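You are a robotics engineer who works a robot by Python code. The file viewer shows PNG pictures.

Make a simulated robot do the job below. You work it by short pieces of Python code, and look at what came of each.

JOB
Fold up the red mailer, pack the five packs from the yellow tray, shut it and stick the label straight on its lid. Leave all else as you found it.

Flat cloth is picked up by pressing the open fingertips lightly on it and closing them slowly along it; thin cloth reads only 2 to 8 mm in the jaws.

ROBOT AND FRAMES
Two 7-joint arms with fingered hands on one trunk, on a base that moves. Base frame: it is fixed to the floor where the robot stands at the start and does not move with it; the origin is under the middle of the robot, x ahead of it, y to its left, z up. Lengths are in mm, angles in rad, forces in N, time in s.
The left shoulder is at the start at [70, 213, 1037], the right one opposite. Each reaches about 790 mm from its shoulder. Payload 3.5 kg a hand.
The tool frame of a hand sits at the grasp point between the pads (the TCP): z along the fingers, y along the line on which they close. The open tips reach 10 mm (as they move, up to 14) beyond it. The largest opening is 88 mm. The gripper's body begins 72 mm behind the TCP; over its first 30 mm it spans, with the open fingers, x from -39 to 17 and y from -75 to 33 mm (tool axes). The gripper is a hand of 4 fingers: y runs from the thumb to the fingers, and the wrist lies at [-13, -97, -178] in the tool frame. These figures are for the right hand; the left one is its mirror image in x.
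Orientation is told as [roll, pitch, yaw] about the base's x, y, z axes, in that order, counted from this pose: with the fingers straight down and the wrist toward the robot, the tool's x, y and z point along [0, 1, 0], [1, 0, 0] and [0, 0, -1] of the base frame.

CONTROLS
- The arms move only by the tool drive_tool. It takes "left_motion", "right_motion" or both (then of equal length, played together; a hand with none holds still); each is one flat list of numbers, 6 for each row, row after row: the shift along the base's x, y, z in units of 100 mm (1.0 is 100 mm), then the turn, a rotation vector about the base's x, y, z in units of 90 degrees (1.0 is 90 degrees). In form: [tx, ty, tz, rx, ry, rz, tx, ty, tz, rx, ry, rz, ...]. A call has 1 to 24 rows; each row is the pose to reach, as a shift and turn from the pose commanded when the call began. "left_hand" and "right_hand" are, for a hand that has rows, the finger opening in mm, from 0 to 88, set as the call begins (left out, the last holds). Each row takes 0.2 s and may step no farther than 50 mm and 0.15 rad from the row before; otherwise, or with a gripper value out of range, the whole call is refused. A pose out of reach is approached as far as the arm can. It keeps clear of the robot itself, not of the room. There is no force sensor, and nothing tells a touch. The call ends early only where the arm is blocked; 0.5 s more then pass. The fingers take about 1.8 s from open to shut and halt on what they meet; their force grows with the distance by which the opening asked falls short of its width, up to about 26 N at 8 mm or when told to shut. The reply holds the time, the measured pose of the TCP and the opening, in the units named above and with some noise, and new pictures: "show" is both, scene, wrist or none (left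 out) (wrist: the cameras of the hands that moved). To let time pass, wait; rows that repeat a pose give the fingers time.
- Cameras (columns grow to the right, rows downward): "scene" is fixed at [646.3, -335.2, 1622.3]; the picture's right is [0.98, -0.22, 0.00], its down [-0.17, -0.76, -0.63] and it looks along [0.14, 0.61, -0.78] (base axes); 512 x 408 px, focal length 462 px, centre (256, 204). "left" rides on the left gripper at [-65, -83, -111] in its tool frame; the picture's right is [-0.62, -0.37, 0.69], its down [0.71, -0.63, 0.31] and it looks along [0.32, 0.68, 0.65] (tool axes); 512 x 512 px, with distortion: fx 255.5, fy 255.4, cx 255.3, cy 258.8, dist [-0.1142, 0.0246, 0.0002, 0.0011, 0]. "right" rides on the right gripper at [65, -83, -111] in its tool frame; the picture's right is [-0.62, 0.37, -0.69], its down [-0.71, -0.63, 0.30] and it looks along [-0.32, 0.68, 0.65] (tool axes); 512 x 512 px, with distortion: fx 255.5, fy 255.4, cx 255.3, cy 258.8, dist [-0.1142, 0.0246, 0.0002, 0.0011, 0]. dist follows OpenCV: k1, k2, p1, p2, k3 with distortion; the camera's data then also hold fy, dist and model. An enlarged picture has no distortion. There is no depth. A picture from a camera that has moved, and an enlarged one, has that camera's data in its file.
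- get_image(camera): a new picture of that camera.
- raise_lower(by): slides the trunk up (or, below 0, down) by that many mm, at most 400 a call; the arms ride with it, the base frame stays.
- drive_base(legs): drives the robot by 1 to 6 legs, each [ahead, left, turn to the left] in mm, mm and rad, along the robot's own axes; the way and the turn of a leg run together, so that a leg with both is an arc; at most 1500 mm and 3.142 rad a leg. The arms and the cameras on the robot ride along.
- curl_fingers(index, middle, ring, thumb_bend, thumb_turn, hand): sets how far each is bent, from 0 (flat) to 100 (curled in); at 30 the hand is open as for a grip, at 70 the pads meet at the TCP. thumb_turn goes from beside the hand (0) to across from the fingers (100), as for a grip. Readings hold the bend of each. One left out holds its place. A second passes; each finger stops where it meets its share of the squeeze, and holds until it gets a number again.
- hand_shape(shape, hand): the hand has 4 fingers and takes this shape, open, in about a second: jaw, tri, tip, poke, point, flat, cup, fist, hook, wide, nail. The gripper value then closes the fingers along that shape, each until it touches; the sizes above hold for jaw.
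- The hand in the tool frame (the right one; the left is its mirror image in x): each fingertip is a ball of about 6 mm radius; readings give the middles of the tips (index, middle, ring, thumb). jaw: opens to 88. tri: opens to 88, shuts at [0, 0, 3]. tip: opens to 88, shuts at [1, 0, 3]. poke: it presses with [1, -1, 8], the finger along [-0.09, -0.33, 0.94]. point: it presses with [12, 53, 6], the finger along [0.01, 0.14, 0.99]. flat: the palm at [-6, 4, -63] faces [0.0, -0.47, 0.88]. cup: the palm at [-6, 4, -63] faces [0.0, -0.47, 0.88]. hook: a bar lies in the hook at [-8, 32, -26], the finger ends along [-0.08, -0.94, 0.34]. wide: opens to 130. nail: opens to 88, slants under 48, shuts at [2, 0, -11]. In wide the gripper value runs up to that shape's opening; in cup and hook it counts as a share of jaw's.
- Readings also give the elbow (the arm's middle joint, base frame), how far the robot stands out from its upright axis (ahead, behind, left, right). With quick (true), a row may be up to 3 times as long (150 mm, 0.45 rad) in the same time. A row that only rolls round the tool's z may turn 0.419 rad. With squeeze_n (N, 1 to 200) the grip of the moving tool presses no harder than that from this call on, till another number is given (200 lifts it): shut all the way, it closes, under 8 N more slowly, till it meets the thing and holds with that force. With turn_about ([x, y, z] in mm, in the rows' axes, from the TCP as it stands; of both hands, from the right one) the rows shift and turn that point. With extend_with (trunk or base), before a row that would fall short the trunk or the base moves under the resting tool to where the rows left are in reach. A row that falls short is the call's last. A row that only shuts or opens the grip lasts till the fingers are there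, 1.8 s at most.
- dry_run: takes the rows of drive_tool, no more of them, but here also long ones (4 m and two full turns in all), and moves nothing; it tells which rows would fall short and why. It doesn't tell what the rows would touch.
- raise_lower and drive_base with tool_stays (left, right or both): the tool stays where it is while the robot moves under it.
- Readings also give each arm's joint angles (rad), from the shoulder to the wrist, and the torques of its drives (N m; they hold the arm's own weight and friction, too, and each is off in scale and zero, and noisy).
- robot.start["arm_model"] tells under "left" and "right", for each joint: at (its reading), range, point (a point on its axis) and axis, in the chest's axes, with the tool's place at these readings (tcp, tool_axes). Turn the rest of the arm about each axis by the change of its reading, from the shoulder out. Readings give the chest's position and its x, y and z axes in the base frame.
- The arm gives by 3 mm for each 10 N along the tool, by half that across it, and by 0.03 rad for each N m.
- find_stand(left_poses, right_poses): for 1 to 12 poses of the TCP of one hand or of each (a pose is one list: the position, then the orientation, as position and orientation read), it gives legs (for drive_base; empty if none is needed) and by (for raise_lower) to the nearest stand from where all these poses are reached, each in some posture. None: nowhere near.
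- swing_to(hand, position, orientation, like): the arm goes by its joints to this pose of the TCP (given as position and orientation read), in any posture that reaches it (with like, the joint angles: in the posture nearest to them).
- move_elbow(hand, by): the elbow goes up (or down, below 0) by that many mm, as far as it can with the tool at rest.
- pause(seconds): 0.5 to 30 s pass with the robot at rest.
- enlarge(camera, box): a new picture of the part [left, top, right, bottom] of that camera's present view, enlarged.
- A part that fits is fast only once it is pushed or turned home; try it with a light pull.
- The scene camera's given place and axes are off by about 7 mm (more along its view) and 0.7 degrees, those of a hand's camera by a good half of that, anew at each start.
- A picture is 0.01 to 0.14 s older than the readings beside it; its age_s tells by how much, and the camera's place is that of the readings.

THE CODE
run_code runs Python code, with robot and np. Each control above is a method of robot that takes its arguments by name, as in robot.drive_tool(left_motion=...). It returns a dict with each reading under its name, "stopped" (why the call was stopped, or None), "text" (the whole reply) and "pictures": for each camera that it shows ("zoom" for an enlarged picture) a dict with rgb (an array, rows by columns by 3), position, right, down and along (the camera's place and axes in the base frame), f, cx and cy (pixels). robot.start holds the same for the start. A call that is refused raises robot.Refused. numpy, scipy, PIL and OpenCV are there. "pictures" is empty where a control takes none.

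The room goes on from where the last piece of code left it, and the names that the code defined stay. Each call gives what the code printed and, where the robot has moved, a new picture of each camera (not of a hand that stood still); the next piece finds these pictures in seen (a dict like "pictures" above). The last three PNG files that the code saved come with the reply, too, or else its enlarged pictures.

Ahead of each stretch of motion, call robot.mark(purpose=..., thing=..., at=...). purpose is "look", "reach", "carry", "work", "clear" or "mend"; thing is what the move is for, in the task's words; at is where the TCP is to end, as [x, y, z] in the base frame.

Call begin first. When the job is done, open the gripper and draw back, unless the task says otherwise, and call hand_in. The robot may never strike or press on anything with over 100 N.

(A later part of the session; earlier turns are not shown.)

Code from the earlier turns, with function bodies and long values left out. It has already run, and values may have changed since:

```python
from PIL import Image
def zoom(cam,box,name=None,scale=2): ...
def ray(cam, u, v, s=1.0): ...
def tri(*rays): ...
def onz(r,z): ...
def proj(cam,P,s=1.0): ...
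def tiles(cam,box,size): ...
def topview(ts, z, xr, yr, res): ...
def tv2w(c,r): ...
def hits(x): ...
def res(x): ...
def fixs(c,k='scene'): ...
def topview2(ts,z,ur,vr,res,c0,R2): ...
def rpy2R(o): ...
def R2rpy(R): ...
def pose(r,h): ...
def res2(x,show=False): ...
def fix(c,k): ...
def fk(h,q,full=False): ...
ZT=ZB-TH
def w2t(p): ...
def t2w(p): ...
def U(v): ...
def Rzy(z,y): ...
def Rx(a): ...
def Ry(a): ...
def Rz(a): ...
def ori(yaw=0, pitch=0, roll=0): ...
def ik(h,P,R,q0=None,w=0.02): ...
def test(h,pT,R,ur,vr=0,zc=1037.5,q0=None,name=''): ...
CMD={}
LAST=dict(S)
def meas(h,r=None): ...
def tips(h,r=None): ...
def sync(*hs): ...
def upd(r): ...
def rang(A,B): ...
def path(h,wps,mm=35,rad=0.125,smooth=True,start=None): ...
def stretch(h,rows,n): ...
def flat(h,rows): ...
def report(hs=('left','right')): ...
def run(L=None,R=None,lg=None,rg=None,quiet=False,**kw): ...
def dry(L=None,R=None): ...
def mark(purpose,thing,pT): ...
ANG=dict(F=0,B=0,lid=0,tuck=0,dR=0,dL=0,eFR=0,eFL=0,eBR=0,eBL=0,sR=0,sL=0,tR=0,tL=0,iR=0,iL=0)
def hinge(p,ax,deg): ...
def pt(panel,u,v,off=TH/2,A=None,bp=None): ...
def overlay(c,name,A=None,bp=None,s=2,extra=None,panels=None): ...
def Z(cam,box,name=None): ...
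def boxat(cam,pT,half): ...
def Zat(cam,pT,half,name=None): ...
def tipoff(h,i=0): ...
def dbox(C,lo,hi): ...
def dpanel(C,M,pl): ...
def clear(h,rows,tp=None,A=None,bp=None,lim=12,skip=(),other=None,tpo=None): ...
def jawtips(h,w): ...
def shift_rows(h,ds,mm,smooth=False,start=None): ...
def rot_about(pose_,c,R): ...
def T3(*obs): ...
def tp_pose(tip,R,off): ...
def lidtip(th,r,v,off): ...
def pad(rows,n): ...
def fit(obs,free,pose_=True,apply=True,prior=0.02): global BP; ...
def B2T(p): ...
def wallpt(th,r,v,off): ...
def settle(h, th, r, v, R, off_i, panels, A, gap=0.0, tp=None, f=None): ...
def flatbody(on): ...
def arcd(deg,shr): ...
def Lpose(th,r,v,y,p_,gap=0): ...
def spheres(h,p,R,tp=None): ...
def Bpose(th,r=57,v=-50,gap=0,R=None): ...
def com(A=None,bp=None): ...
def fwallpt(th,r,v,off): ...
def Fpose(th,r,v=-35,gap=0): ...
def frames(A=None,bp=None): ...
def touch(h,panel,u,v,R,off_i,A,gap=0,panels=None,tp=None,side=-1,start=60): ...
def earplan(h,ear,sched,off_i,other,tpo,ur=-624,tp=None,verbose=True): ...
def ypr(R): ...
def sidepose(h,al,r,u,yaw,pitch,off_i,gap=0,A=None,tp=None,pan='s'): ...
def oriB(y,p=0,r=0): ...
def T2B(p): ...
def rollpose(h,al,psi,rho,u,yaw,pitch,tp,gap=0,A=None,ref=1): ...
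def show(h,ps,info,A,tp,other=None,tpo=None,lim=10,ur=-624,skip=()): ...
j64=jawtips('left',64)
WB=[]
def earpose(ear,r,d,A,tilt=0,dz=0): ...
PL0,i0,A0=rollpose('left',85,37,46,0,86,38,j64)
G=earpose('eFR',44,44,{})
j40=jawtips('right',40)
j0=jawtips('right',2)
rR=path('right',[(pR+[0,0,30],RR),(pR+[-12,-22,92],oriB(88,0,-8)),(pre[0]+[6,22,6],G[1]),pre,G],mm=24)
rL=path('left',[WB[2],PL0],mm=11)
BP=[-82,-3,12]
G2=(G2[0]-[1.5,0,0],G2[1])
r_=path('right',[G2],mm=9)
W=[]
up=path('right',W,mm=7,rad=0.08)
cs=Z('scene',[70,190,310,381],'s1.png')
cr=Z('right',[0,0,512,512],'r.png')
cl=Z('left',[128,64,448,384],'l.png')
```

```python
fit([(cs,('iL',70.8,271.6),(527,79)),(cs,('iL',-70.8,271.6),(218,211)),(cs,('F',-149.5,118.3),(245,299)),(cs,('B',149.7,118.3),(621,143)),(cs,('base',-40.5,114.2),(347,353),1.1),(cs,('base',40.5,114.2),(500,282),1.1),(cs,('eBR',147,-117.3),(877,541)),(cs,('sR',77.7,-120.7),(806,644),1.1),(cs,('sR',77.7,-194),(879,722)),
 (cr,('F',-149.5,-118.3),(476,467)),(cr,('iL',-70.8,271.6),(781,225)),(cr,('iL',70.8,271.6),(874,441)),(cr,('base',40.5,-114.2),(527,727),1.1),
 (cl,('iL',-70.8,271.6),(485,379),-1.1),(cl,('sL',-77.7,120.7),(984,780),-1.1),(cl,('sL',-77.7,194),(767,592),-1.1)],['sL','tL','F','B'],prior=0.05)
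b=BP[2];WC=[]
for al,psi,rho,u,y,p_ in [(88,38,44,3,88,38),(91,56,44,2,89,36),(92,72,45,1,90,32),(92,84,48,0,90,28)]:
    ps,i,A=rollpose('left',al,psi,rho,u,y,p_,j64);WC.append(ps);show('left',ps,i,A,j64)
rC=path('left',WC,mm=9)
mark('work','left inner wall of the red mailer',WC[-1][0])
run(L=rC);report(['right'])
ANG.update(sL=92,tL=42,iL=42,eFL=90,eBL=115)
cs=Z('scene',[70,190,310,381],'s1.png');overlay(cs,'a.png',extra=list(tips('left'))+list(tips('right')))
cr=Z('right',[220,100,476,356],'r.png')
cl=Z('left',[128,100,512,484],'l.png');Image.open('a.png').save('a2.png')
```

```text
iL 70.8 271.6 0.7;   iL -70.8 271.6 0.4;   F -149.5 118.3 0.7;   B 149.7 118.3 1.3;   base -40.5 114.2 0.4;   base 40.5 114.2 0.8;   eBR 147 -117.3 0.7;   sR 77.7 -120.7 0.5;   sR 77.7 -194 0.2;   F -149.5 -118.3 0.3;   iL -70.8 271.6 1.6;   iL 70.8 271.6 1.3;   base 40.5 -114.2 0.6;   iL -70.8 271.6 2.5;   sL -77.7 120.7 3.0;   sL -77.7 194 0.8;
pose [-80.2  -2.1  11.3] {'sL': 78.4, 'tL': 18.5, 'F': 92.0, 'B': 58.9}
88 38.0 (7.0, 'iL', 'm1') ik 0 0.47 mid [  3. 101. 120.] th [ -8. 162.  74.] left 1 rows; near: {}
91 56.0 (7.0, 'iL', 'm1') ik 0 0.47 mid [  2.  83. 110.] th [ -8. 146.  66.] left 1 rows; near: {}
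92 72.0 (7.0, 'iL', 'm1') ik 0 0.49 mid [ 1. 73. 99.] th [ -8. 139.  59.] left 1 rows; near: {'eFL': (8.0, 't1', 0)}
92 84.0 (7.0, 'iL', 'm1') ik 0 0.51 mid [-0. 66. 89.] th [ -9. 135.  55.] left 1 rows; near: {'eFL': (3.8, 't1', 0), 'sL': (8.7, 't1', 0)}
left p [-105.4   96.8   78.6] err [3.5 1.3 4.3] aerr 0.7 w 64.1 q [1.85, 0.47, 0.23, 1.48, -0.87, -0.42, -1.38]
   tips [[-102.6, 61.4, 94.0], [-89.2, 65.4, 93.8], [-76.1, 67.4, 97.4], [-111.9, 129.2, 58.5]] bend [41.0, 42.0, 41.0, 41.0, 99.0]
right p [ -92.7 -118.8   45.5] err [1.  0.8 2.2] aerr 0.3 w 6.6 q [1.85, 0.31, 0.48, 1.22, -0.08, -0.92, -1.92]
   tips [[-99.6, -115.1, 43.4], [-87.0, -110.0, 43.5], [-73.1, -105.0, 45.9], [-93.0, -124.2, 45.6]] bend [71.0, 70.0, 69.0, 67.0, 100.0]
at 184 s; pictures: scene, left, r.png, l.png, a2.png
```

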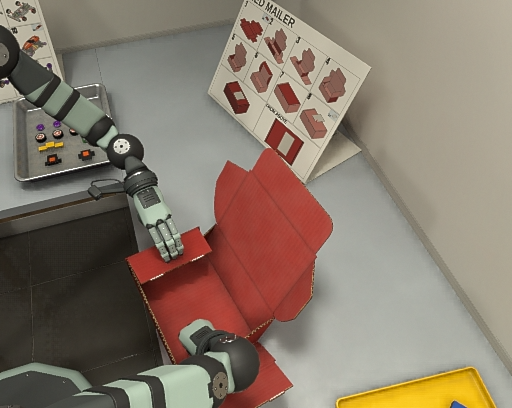

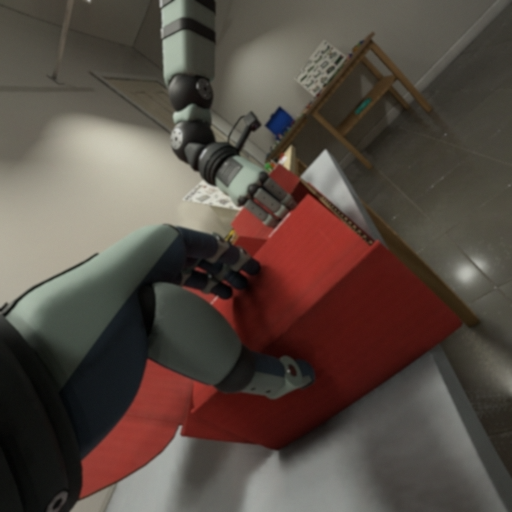

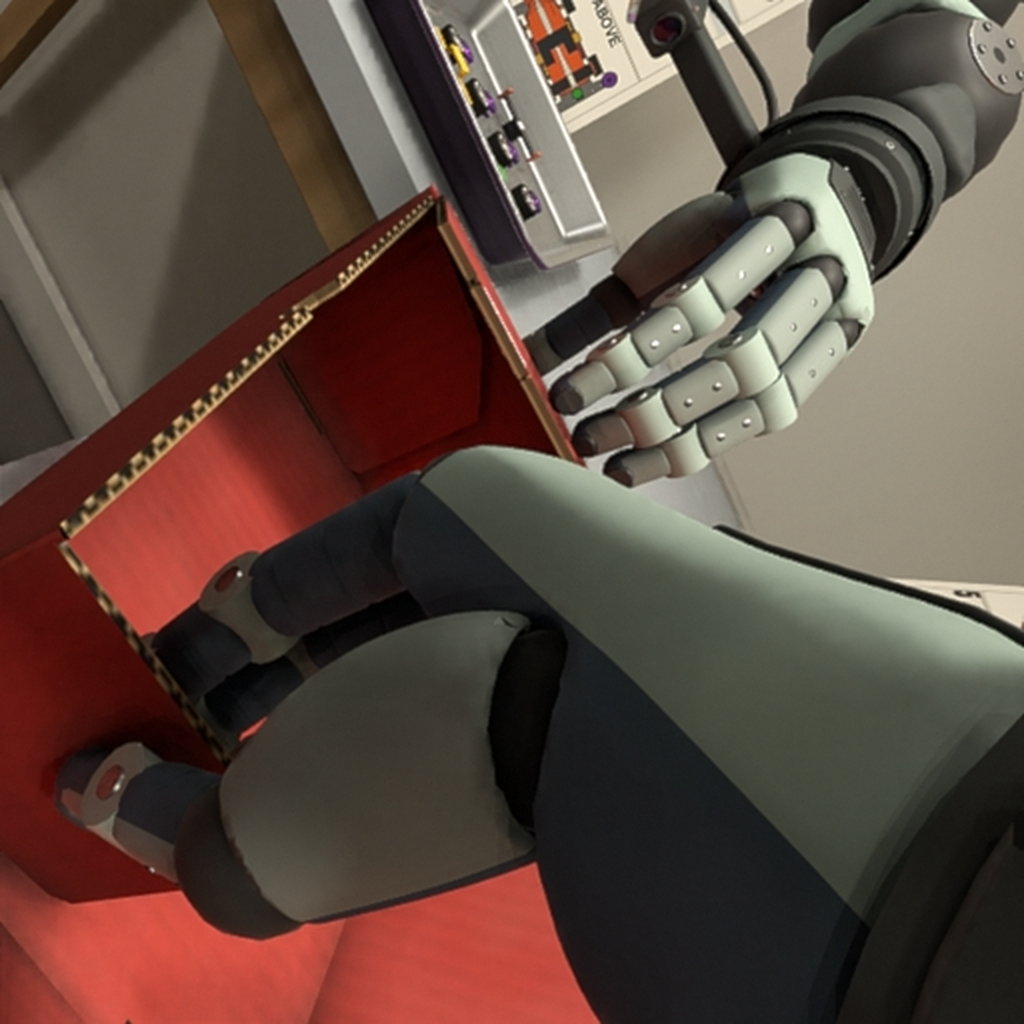

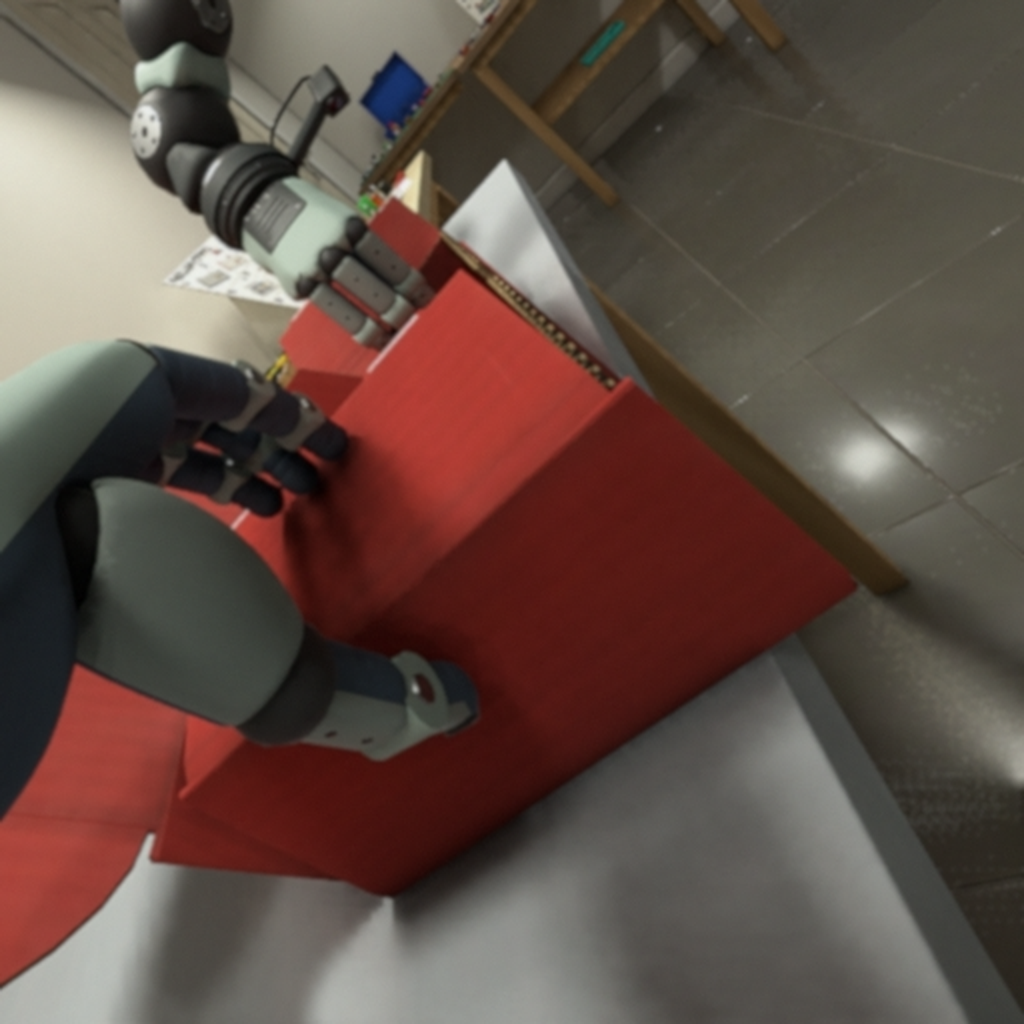

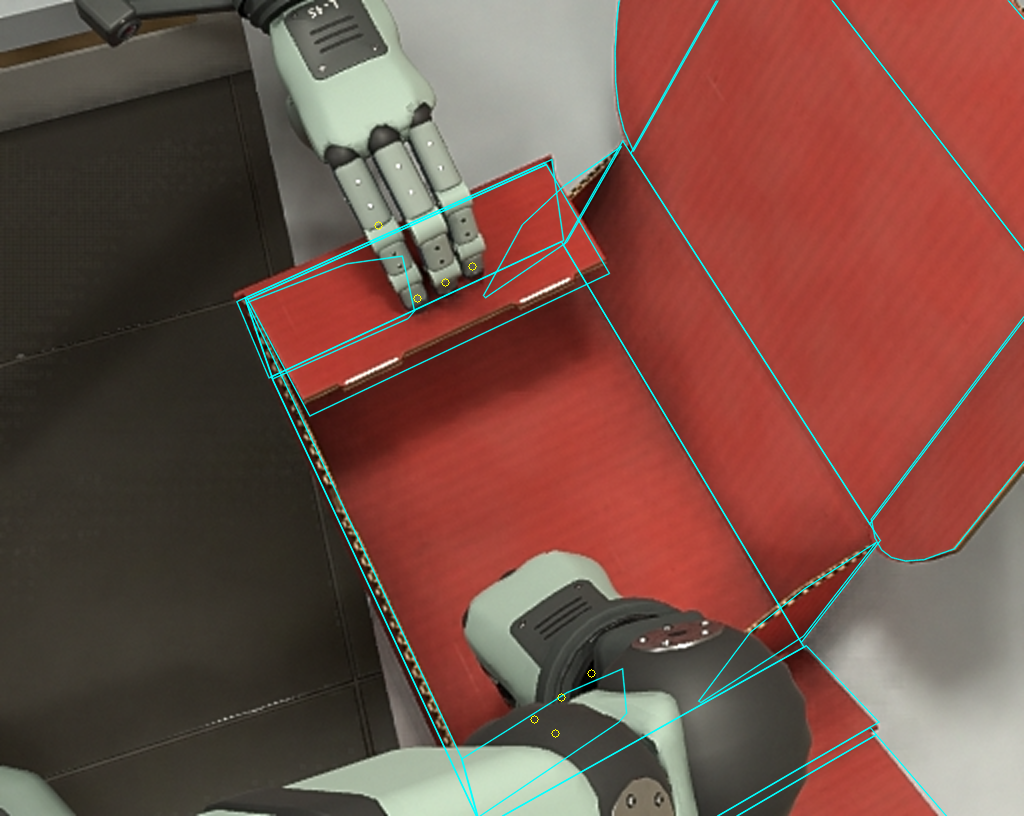

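```python
ANG.update(sL=91,tL=39,iL=39,eFL=89,B=58,eBR=78)
GB=earpose('eBR',40,51,{},tilt=-30);print(GB[0],ypr(GB[1]))
GB=earpose('eBR',40,51,{},tilt=30);print(GB[0],ypr(GB[1]))
sg=1 if abs(ypr(GB[1])[2])<20 else -1
GB=earpose('eBR',40,51,{},tilt=30*sg)
pR,RR=CMD['right'];ease=(pR+Rz(b)@[-1.2,0,4.2],RR)
hop=path('right',[(ease[0]+Rz(b)@[6,-2,8],RR),((ease[0]+GB[0])/2+[2,-3,8],GB[1]),GB],mm=18,start=ease)
clear('right',hop[1:],tp=j40,lim=20,A={'eFR':87})
WBK=[]
for th,ph,tl_,dz in [(66,83,30,-1),(75,91,29,-2),(83,97,27,-2.5),(88,99,26,-2.5)]:
    A={'B':th,'eBR':ph,'eFR':87};WBK.append(earpose('eBR',40,51,A,tilt=tl_*sg,dz=dz));print(WBK[-1][0].round(),ypr(WBK[-1][1]),end=' ');clear('right',[WBK[-1]],tp=j0,A=A,lim=20,skip=('eBR',))
upB=path('right',WBK,mm=7,rad=0.08,start=GB);print(len(hop),len(upB));dry(R=hop+upB)
```

```text
[  -0.9 -116.7   61.5] (111, 6, 1)
[  -0.9 -116.7   61.5] (111, 6, 61)
right 5 rows; near: {'eFR': (17.0, 'i1', 1), 'eBR': (11.8, 't1', 2), 'sR': (16.1, 't1', 4), 'dR': (18.5, 'fl1', 4), 'tR': (19.3, 't1', 4)}
[ -10. -114.   57.] (108, 3, -6) right 1 rows; near: {}
[ -21. -109.   51.] (100, 0, -14) right 1 rows; near: {}
[ -28. -105.   44.] (94, -1, -20) right 1 rows; near: {'eFR': (16.8, 't0.6', 0)}
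[ -32. -104.   40.] (92, 0, -24) right 1 rows; near: {'eFR': (8.9, 't0.6', 0)}
6 8
14 rows: right hand would fall short: row 5, 6, 7 (row 5: the arm is stretched; short by 19.0 mm and 0.0 rad; another posture of the arm reaches the last pose; with extend_with the robot looks for a place from which the rows are in reach)
right fingertips at the last pose, as now bent (base frame): [[672.0, -11.0, 817.0], [684.0, -8.0, 822.0], [695.0, -5.0, 830.0], [676.0, -20.0, 820.0]]
at 184 s; pictures: scene
```

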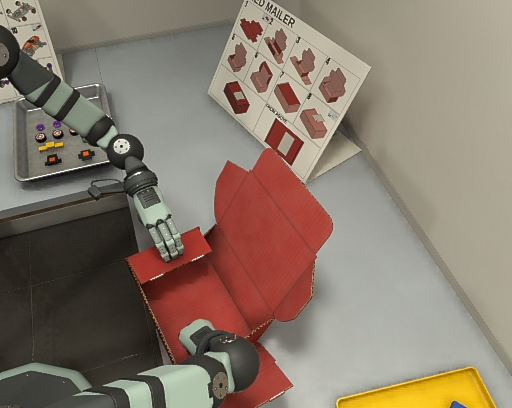

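```python
GB=earpose('eBR',40,52,{'eBR':88},tilt=-36);GB=(earpose('eBR',40,52,{'eBR':82})[0],GB[1]);print(GB[0],ypr(GB[1]))
hop=path('right',[(ease[0]+Rz(b)@[6,-2,8],RR),((ease[0]+GB[0])/2+[2,-4,8],GB[1]),GB],mm=18,start=ease)
clear('right',hop[1:],tp=j40,lim=20,A={'eFR':87})
WBK=[]
for th,ph,tl_,dz in [(66,90,34,-1),(75,95,31,-2),(83,100,28,-2.5),(88,102,27,-2.5)]:
    A={'B':th,'eBR':ph,'eFR':87};WBK.append(earpose('eBR',40,52,A,tilt=-tl_,dz=dz));print(WBK[-1][0].round(),ypr(WBK[-1][1]),end=' ');clear('right',[WBK[-1]],tp=j0,A=A,lim=20,skip=('eBR',))
upB=path('right',WBK,mm=7,rad=0.08,start=GB);print(len(hop),len(upB));dry(R=hop+upB)
```

```text
[  -2.9 -113.7   62.3] (103, 1, -4)
right 5 rows; near: {'eFR': (17.4, 't1', 0), 'eBR': (12.6, 't1', 2)}
[ -13. -108.   58.] (101, 0, -10) right 1 rows; near: {}
[ -22. -106.   51.] (96, -1, -16) right 1 rows; near: {}
[ -29. -102.   45.] (91, -1, -21) right 1 rows; near: {'eFR': (14.4, 't0.6', 0)}
[ -33. -101.   40.] (89, 0, -25) right 1 rows; near: {'eFR': (6.5, 't0.6', 0)}
6 6
12 rows: every row is in reach
right fingertips at the last pose, as now bent (base frame): [[671.0, -8.0, 817.0], [683.0, -6.0, 822.0], [694.0, -4.0, 830.0], [674.0, -18.0, 820.0]]
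at 184 s; pictures: scene
```

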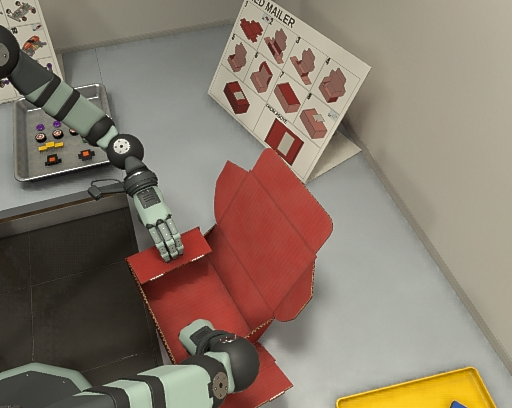

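```python
pL,RL=CMD['left'];L1=(pL+Rz(b)@[0,-3.5,-1],RL)
mark('work','front wall of the red mailer',ease[0])
run(L=[L1,L1],R=[CMD['right'],ease],quiet=True)
mark('reach','back right ear, to stand the back wall up',GB[0])
run(R=[ease]+hop,rg=38);report(['left'])
ANG.update(F=88,eFR=87)
cs=Z('scene',[70,190,310,381],'s1.png');overlay(cs,'a.png',extra=list(tips('left'))+list(tips('right')))
cr=Z('right',[0,0,512,512]);overlay(cr,'b.png')
cl=Z('left',[128,100,512,484],'l.png')
```

```text
right p [  -2.8 -113.8   60.8] err [ 0.1 -0.1 -1.5] aerr 0.2 w 36.4 q [1.58, 0.16, 0.61, 0.52, -0.1, -1.24, -1.83]
   tips [[-13.6, -90.1, 56.9], [1.2, -87.0, 57.3], [13.8, -83.5, 62.5], [3.5, -137.8, 58.4]] bend [52.0, 53.0, 53.0, 53.0, 100.0]
left p [-105.    89.3   75.6] err [ 3.2 -2.8  2.3] aerr 0.3 w 65.5 q [1.84, 0.46, 0.23, 1.48, -0.87, -0.41, -1.38]
   tips [[-103.7, 54.4, 90.4], [-89.1, 56.7, 91.2], [-75.8, 59.7, 94.1], [-111.5, 121.6, 54.2]] bend [41.0, 41.0, 41.0, 40.0, 99.0]
at 189 s; pictures: scene, right, left, a.png, b.png, l.png
```

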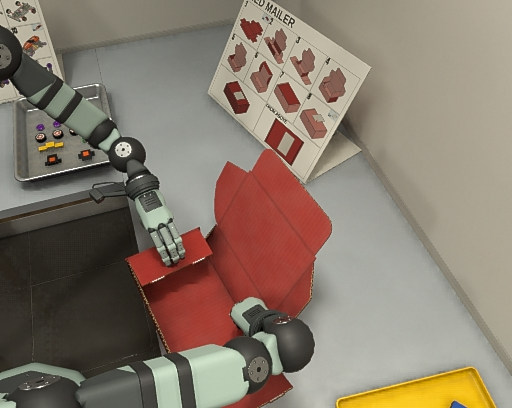

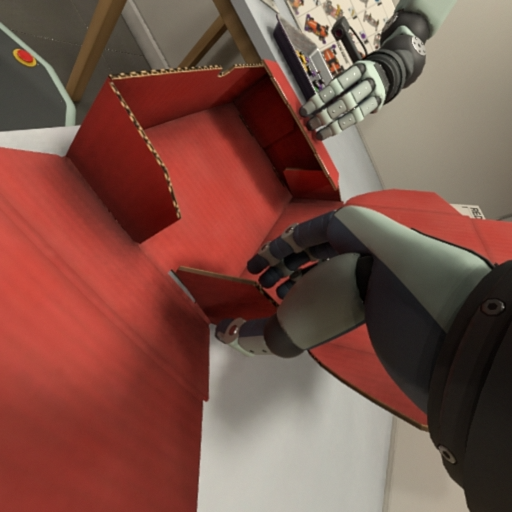

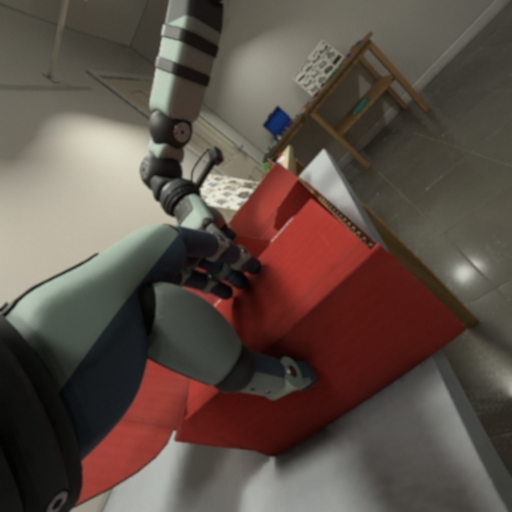

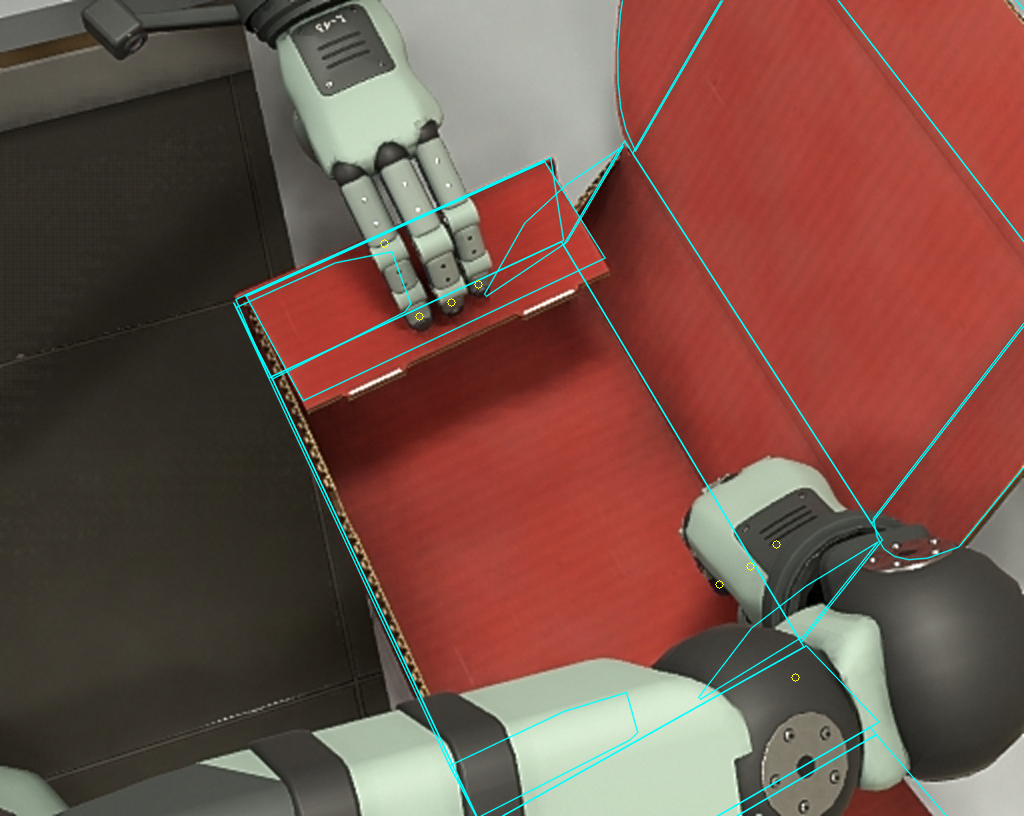

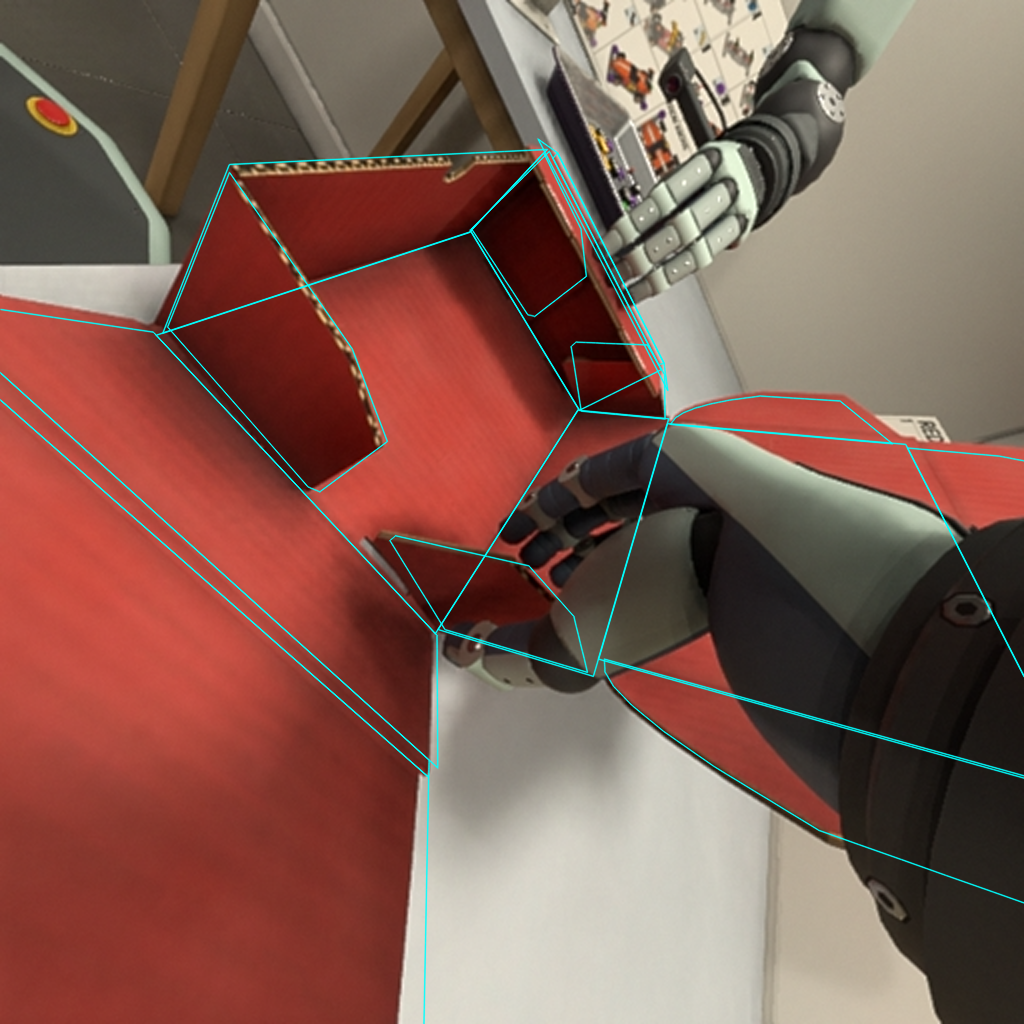

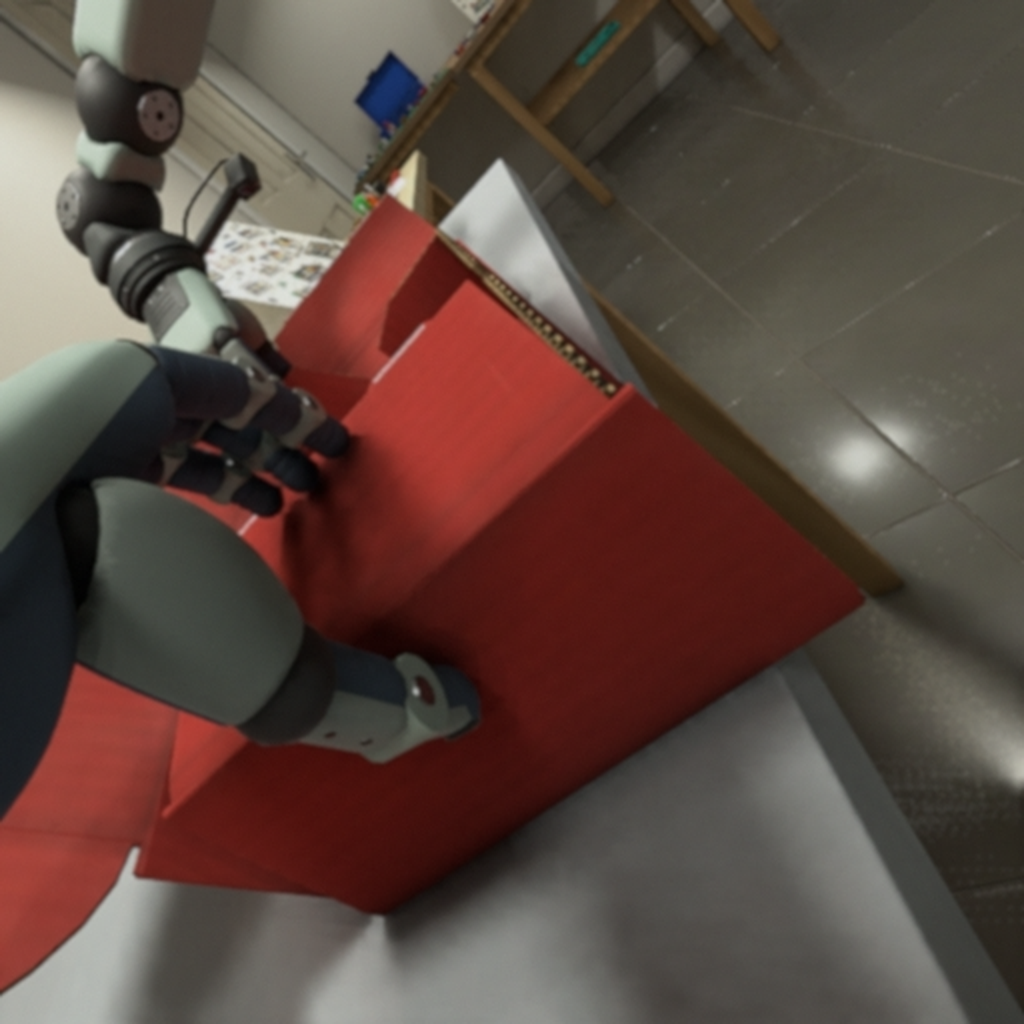

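```python
ANG.update(F=90,tL=43,iL=43,eBL=125)
run(R=[GB,GB],rg=0,quiet=True)
upB=path('right',WBK,mm=6,rad=0.06)
mark('work','back wall of the red mailer',WBK[-1][0])
run(R=upB);report(['left'])
ANG.update(B=88,eBR=102,eBL=90)
cs=Z('scene',[70,170,310,361],'s1.png');overlay(cs,'a.png',extra=list(tips('left'))+list(tips('right')))
cr=Z('right',[64,40,448,424]);overlay(cr,'b.png')
cl=Z('left',[128,100,512,484],'l.png')
```

```text
right p [ -32.5 -100.8   42.6] err [0.4 0.4 2.2] aerr 0.6 w 0.0 q [1.88, 0.4, 0.52, 1.48, -0.13, -0.22, -1.95]
   tips [[-35.8, -99.2, 38.4], [-26.1, -100.2, 43.6], [-12.7, -100.2, 53.2], [-33.0, -108.9, 40.1]] bend [71.0, 72.0, 72.0, 67.0, 100.0]
left p [-105.1   91.5   73.2] err [ 3.1 -0.6 -0.1] aerr 0.2 w 64.8 q [1.85, 0.46, 0.23, 1.48, -0.86, -0.41, -1.38]
   tips [[-103.6, 56.5, 87.8], [-89.9, 59.9, 88.9], [-75.6, 61.8, 91.1], [-111.7, 123.8, 52.0]] bend [41.0, 42.0, 41.0, 40.0, 99.0]
at 194 s; pictures: scene, right, a.png, b.png, l.png
```

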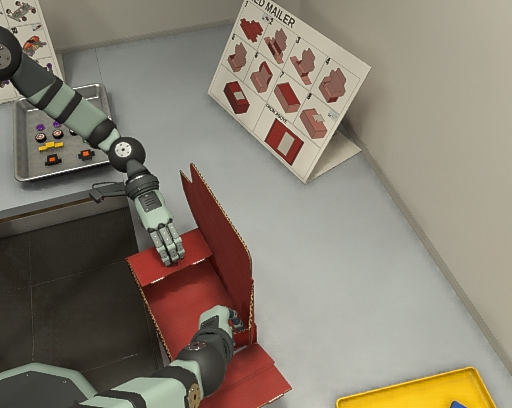

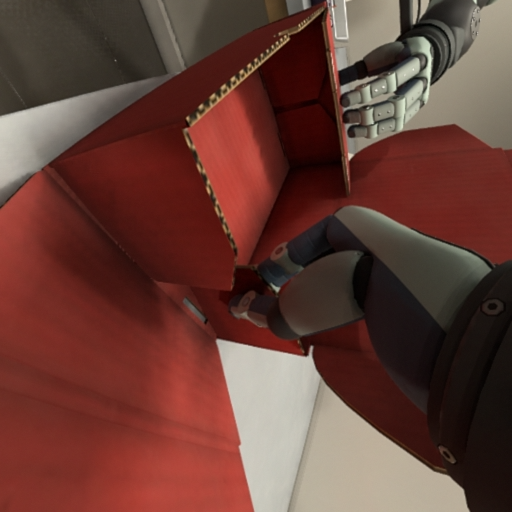

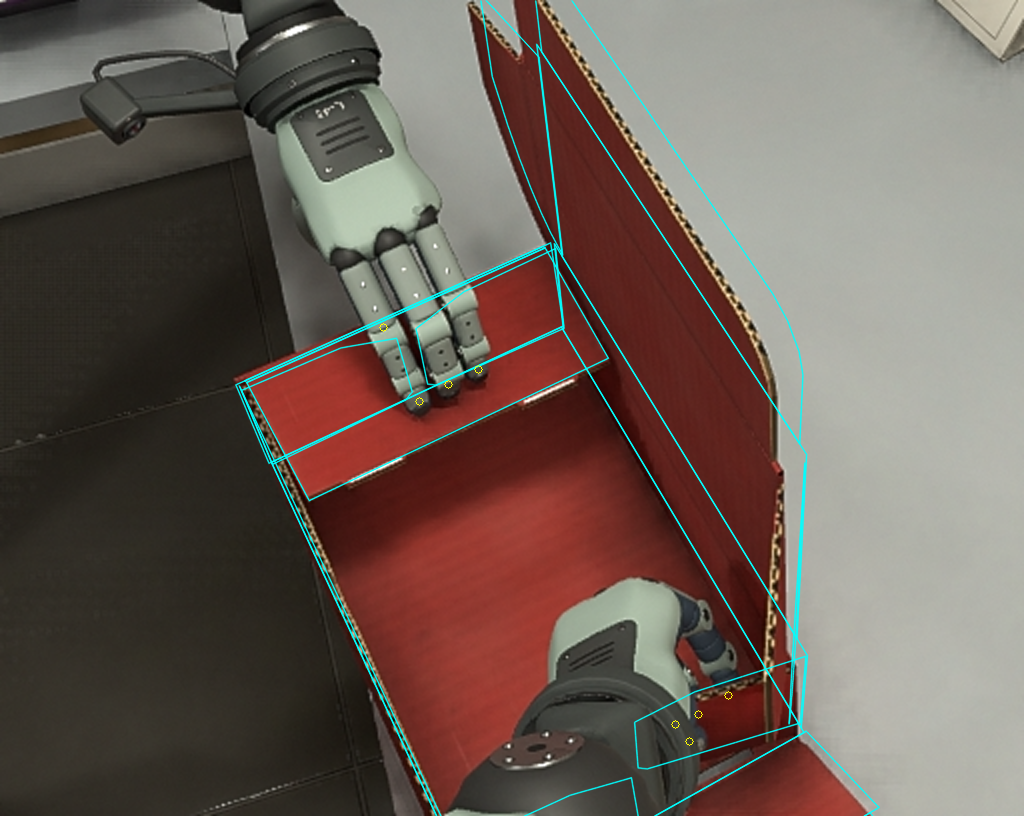

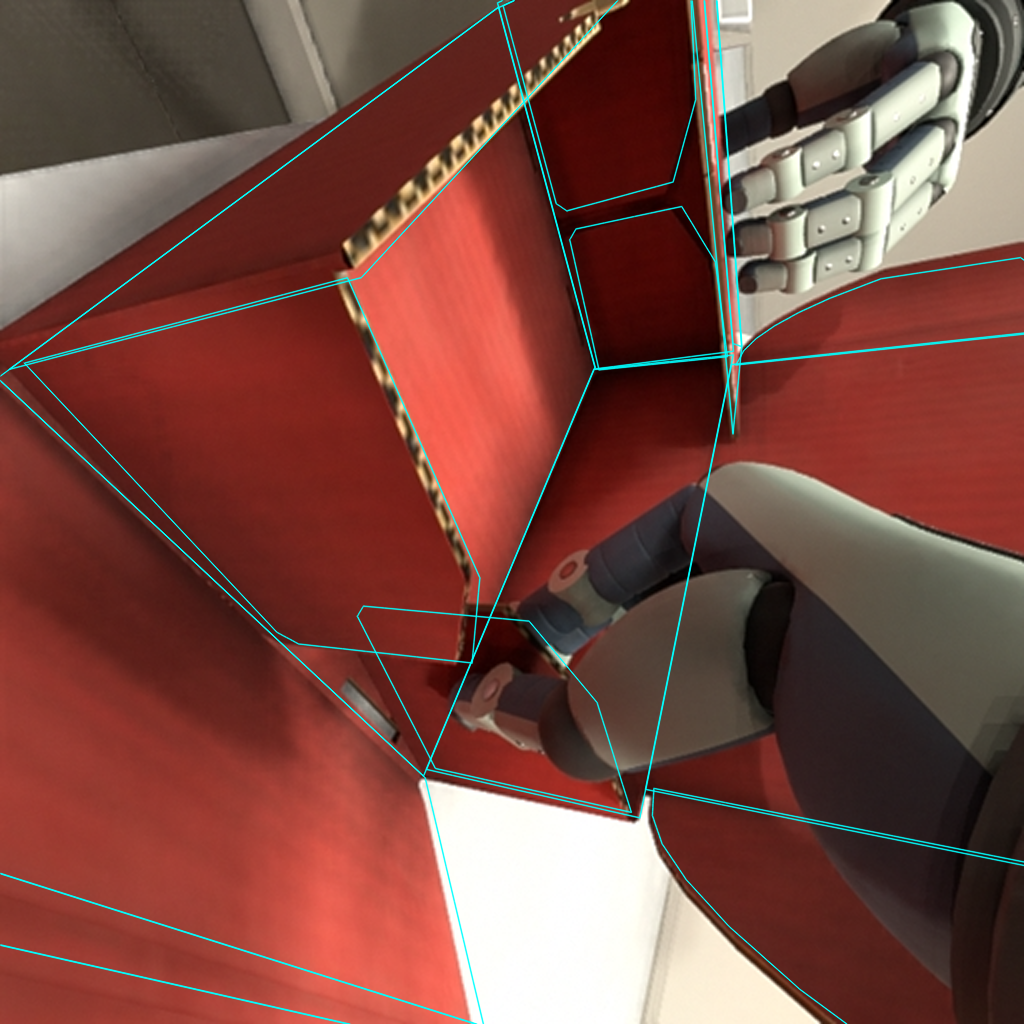

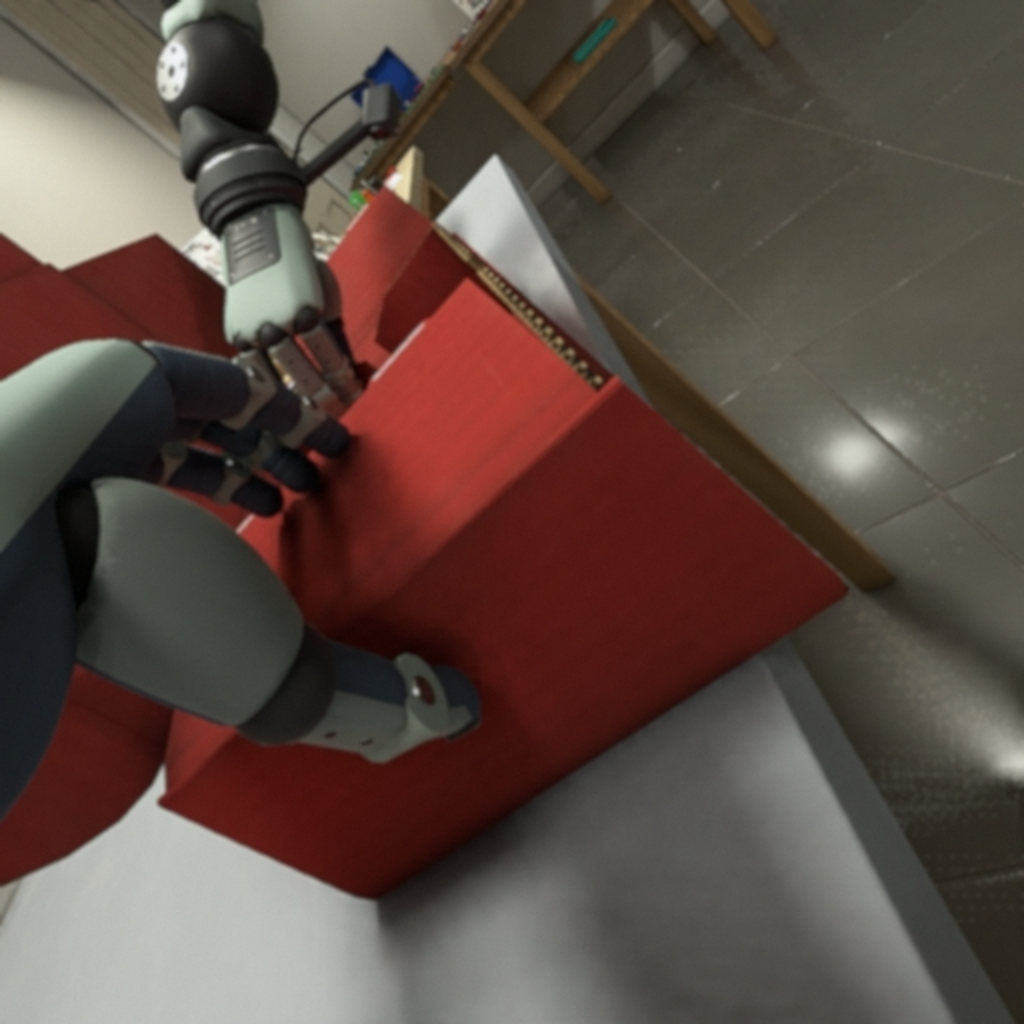

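```python
ANG.update(B=90,F=89,sL=90.5)
fit([(cs,('iL',70.8,271.6),(607,360)),(cs,('iL',-70.8,271.6),(308,497)),(cs,('sL',-77.7,194),(234,381),-1.1),(cs,('lid',298.7,-109.8),(781,468)),(cs,('sR',77.7,-120.7),(801,735),1.1),(cs,('sR',77.7,-194),(875,806)),(cs,('dL',270,173),(472,5)),
 (cr,('F',-149.5,-118.3),(344,258)),(cr,('B',149.7,-118.3),(638,818)),(cr,('sR',77.7,-120.7),(423,779),1.1),(cr,('base',76.5,117.3),(596,368),1.1),
 (cl,('iL',-70.8,271.6),(471,278),-1.1),(cl,('sL',-77.7,120.7),(849,592),-1.1),(cl,('sL',-77.7,194),(615,375),-1.1),(cl,('sL',77.7,120.7),(377,899),-1.1),(cl,('sL',77.7,194),(158,802),-1.1)],['sL','tL','F','B','lid'],prior=0.05)
b=BP[2];print([T2B(t).round(1) for t in tips('left')])
# the thumb's gap as the left camera sees it
M=frames()['sL'];cs_=[]
for (k,u,v),uv in [(('sL',-77.7,120.7),(849,592)),(('sL',77.7,120.7),(377,899))]:
    o,d=ray(cl,*uv,2);print('foot',T2B(w2t(onz((o,d),ZT+1))).round(1))
tl_=np.array(LAST['left_fingertips']);thL=tl_[3]
P1=tp_pose(B2T([-6,126,50]),oriB(-90,13),thL);print([T2B(P1[0]+P1[1]@t).round(1) for t in tl_],P1[0]-CMD['left'][0],meas('left')[0]-CMD['left'][0])
```

```text
iL 70.8 271.6 0.3;   iL -70.8 271.6 1.2;   sL -77.7 194 0.3;   lid 298.7 -109.8 0.7;   sR 77.7 -120.7 1.0;   sR 77.7 -194 2.5;   dL 270 173 2.7;   F -149.5 -118.3 0.8;   B 149.7 -118.3 0.7;   sR 77.7 -120.7 1.0;   base 76.5 117.3 1.6;   iL -70.8 271.6 0.7;   sL -77.7 120.7 2.2;   sL -77.7 194 0.8;   sL 77.7 120.7 3.3;   sL 77.7 194 1.1;
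pose [-81.2  -2.7  10.8] {'sL': 90.3, 'tL': 44.1, 'F': 89.9, 'B': 86.5, 'lid': 5.9}
[array([-10.9,  62.3,  87.8]), array([ 3.2, 63.1, 88.9]), array([17.6, 62.3, 91.1]), array([ -6.3, 129.9,  52. ])]
foot [-76.  123.5   1. ]
foot [ 73.2 122.1   1. ]
[array([-11.4,  51.5,  67.2]), array([ 2.7, 51.9, 68.5]), array([17.1, 50.3, 70.3]), array([ -6., 126.,  50.])] [  4.6  -8.8 -11.3] [ 3.1 -0.6 -0.1]
at 194 s; pictures: none, as the robot has not moved
```

```python
offL=meas('left')[0]-CMD['left'][0];offL[2]=0
def cmdL(th,pitch,t): 
    p,R=tp_pose(B2T(th),oriB(-90,pitch),t);return (p-offL,R)
P1=cmdL([-6,126.5,50],13,thL)
mark('work','left inner wall of the red mailer',B2T([-6,100,35]))
run(L=path('left',[P1],mm=6,rad=0.07))
upd(robot.curl_fingers(index=59,middle=59,ring=59,hand='left'));report(['left','right'])
print([T2B(t).round(1) for t in tips('left')])
ANG.update(tL=60,iL=60)
cs=Z('scene',[90,210,250,338],'s1.png');overlay(cs,'a.png',extra=list(tips('left')))
cr=Z('right',[220,0,412,192],'r.png')
cl=Z('left',[128,100,512,484],'l.png')
```

```text
left p [-105.    85.2   62.1] err [1.9 0.8 0.1] aerr 0.3 w 65.7 q [1.97, 0.3, 0.19, 1.54, -0.63, -0.37, -1.34]
   tips [[-103.0, 47.8, 67.6], [-89.2, 49.3, 67.8], [-75.2, 53.2, 70.0], [-112.2, 121.9, 50.1]] bend [41.0, 40.0, 41.0, 40.0, 99.0]
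left p [-104.7   84.7   61.9] err [ 2.1  0.3 -0.1] aerr 0.3 w 42.6 q [1.97, 0.3, 0.19, 1.54, -0.62, -0.37, -1.33]
   tips [[-108.3, 65.2, 63.4], [-91.4, 62.4, 63.8], [-78.5, 72.8, 66.3], [-112.0, 122.0, 51.6]] bend [60.0, 54.0, 59.0, 43.0, 99.0]
right p [ -33.  -100.9   43.1] err [-0.2  0.4  2.7] aerr 0.3 w 0.0 q [1.88, 0.4, 0.52, 1.47, -0.13, -0.22, -1.95]
   tips [[-36.3, -99.0, 38.0], [-22.2, -99.7, 44.7], [-11.8, -98.7, 54.2], [-33.3, -108.0, 40.8]] bend [70.0, 71.0, 72.0, 68.0, 100.0]
[array([-13.9,  71.7,  63.4]), array([ 2.2, 65.8, 63.8]), array([16.9, 73.7, 66.3]), array([ -6.9, 128.3,  51.6])]
at 196 s; pictures: scene, left, a.png, r.png, l.png
```

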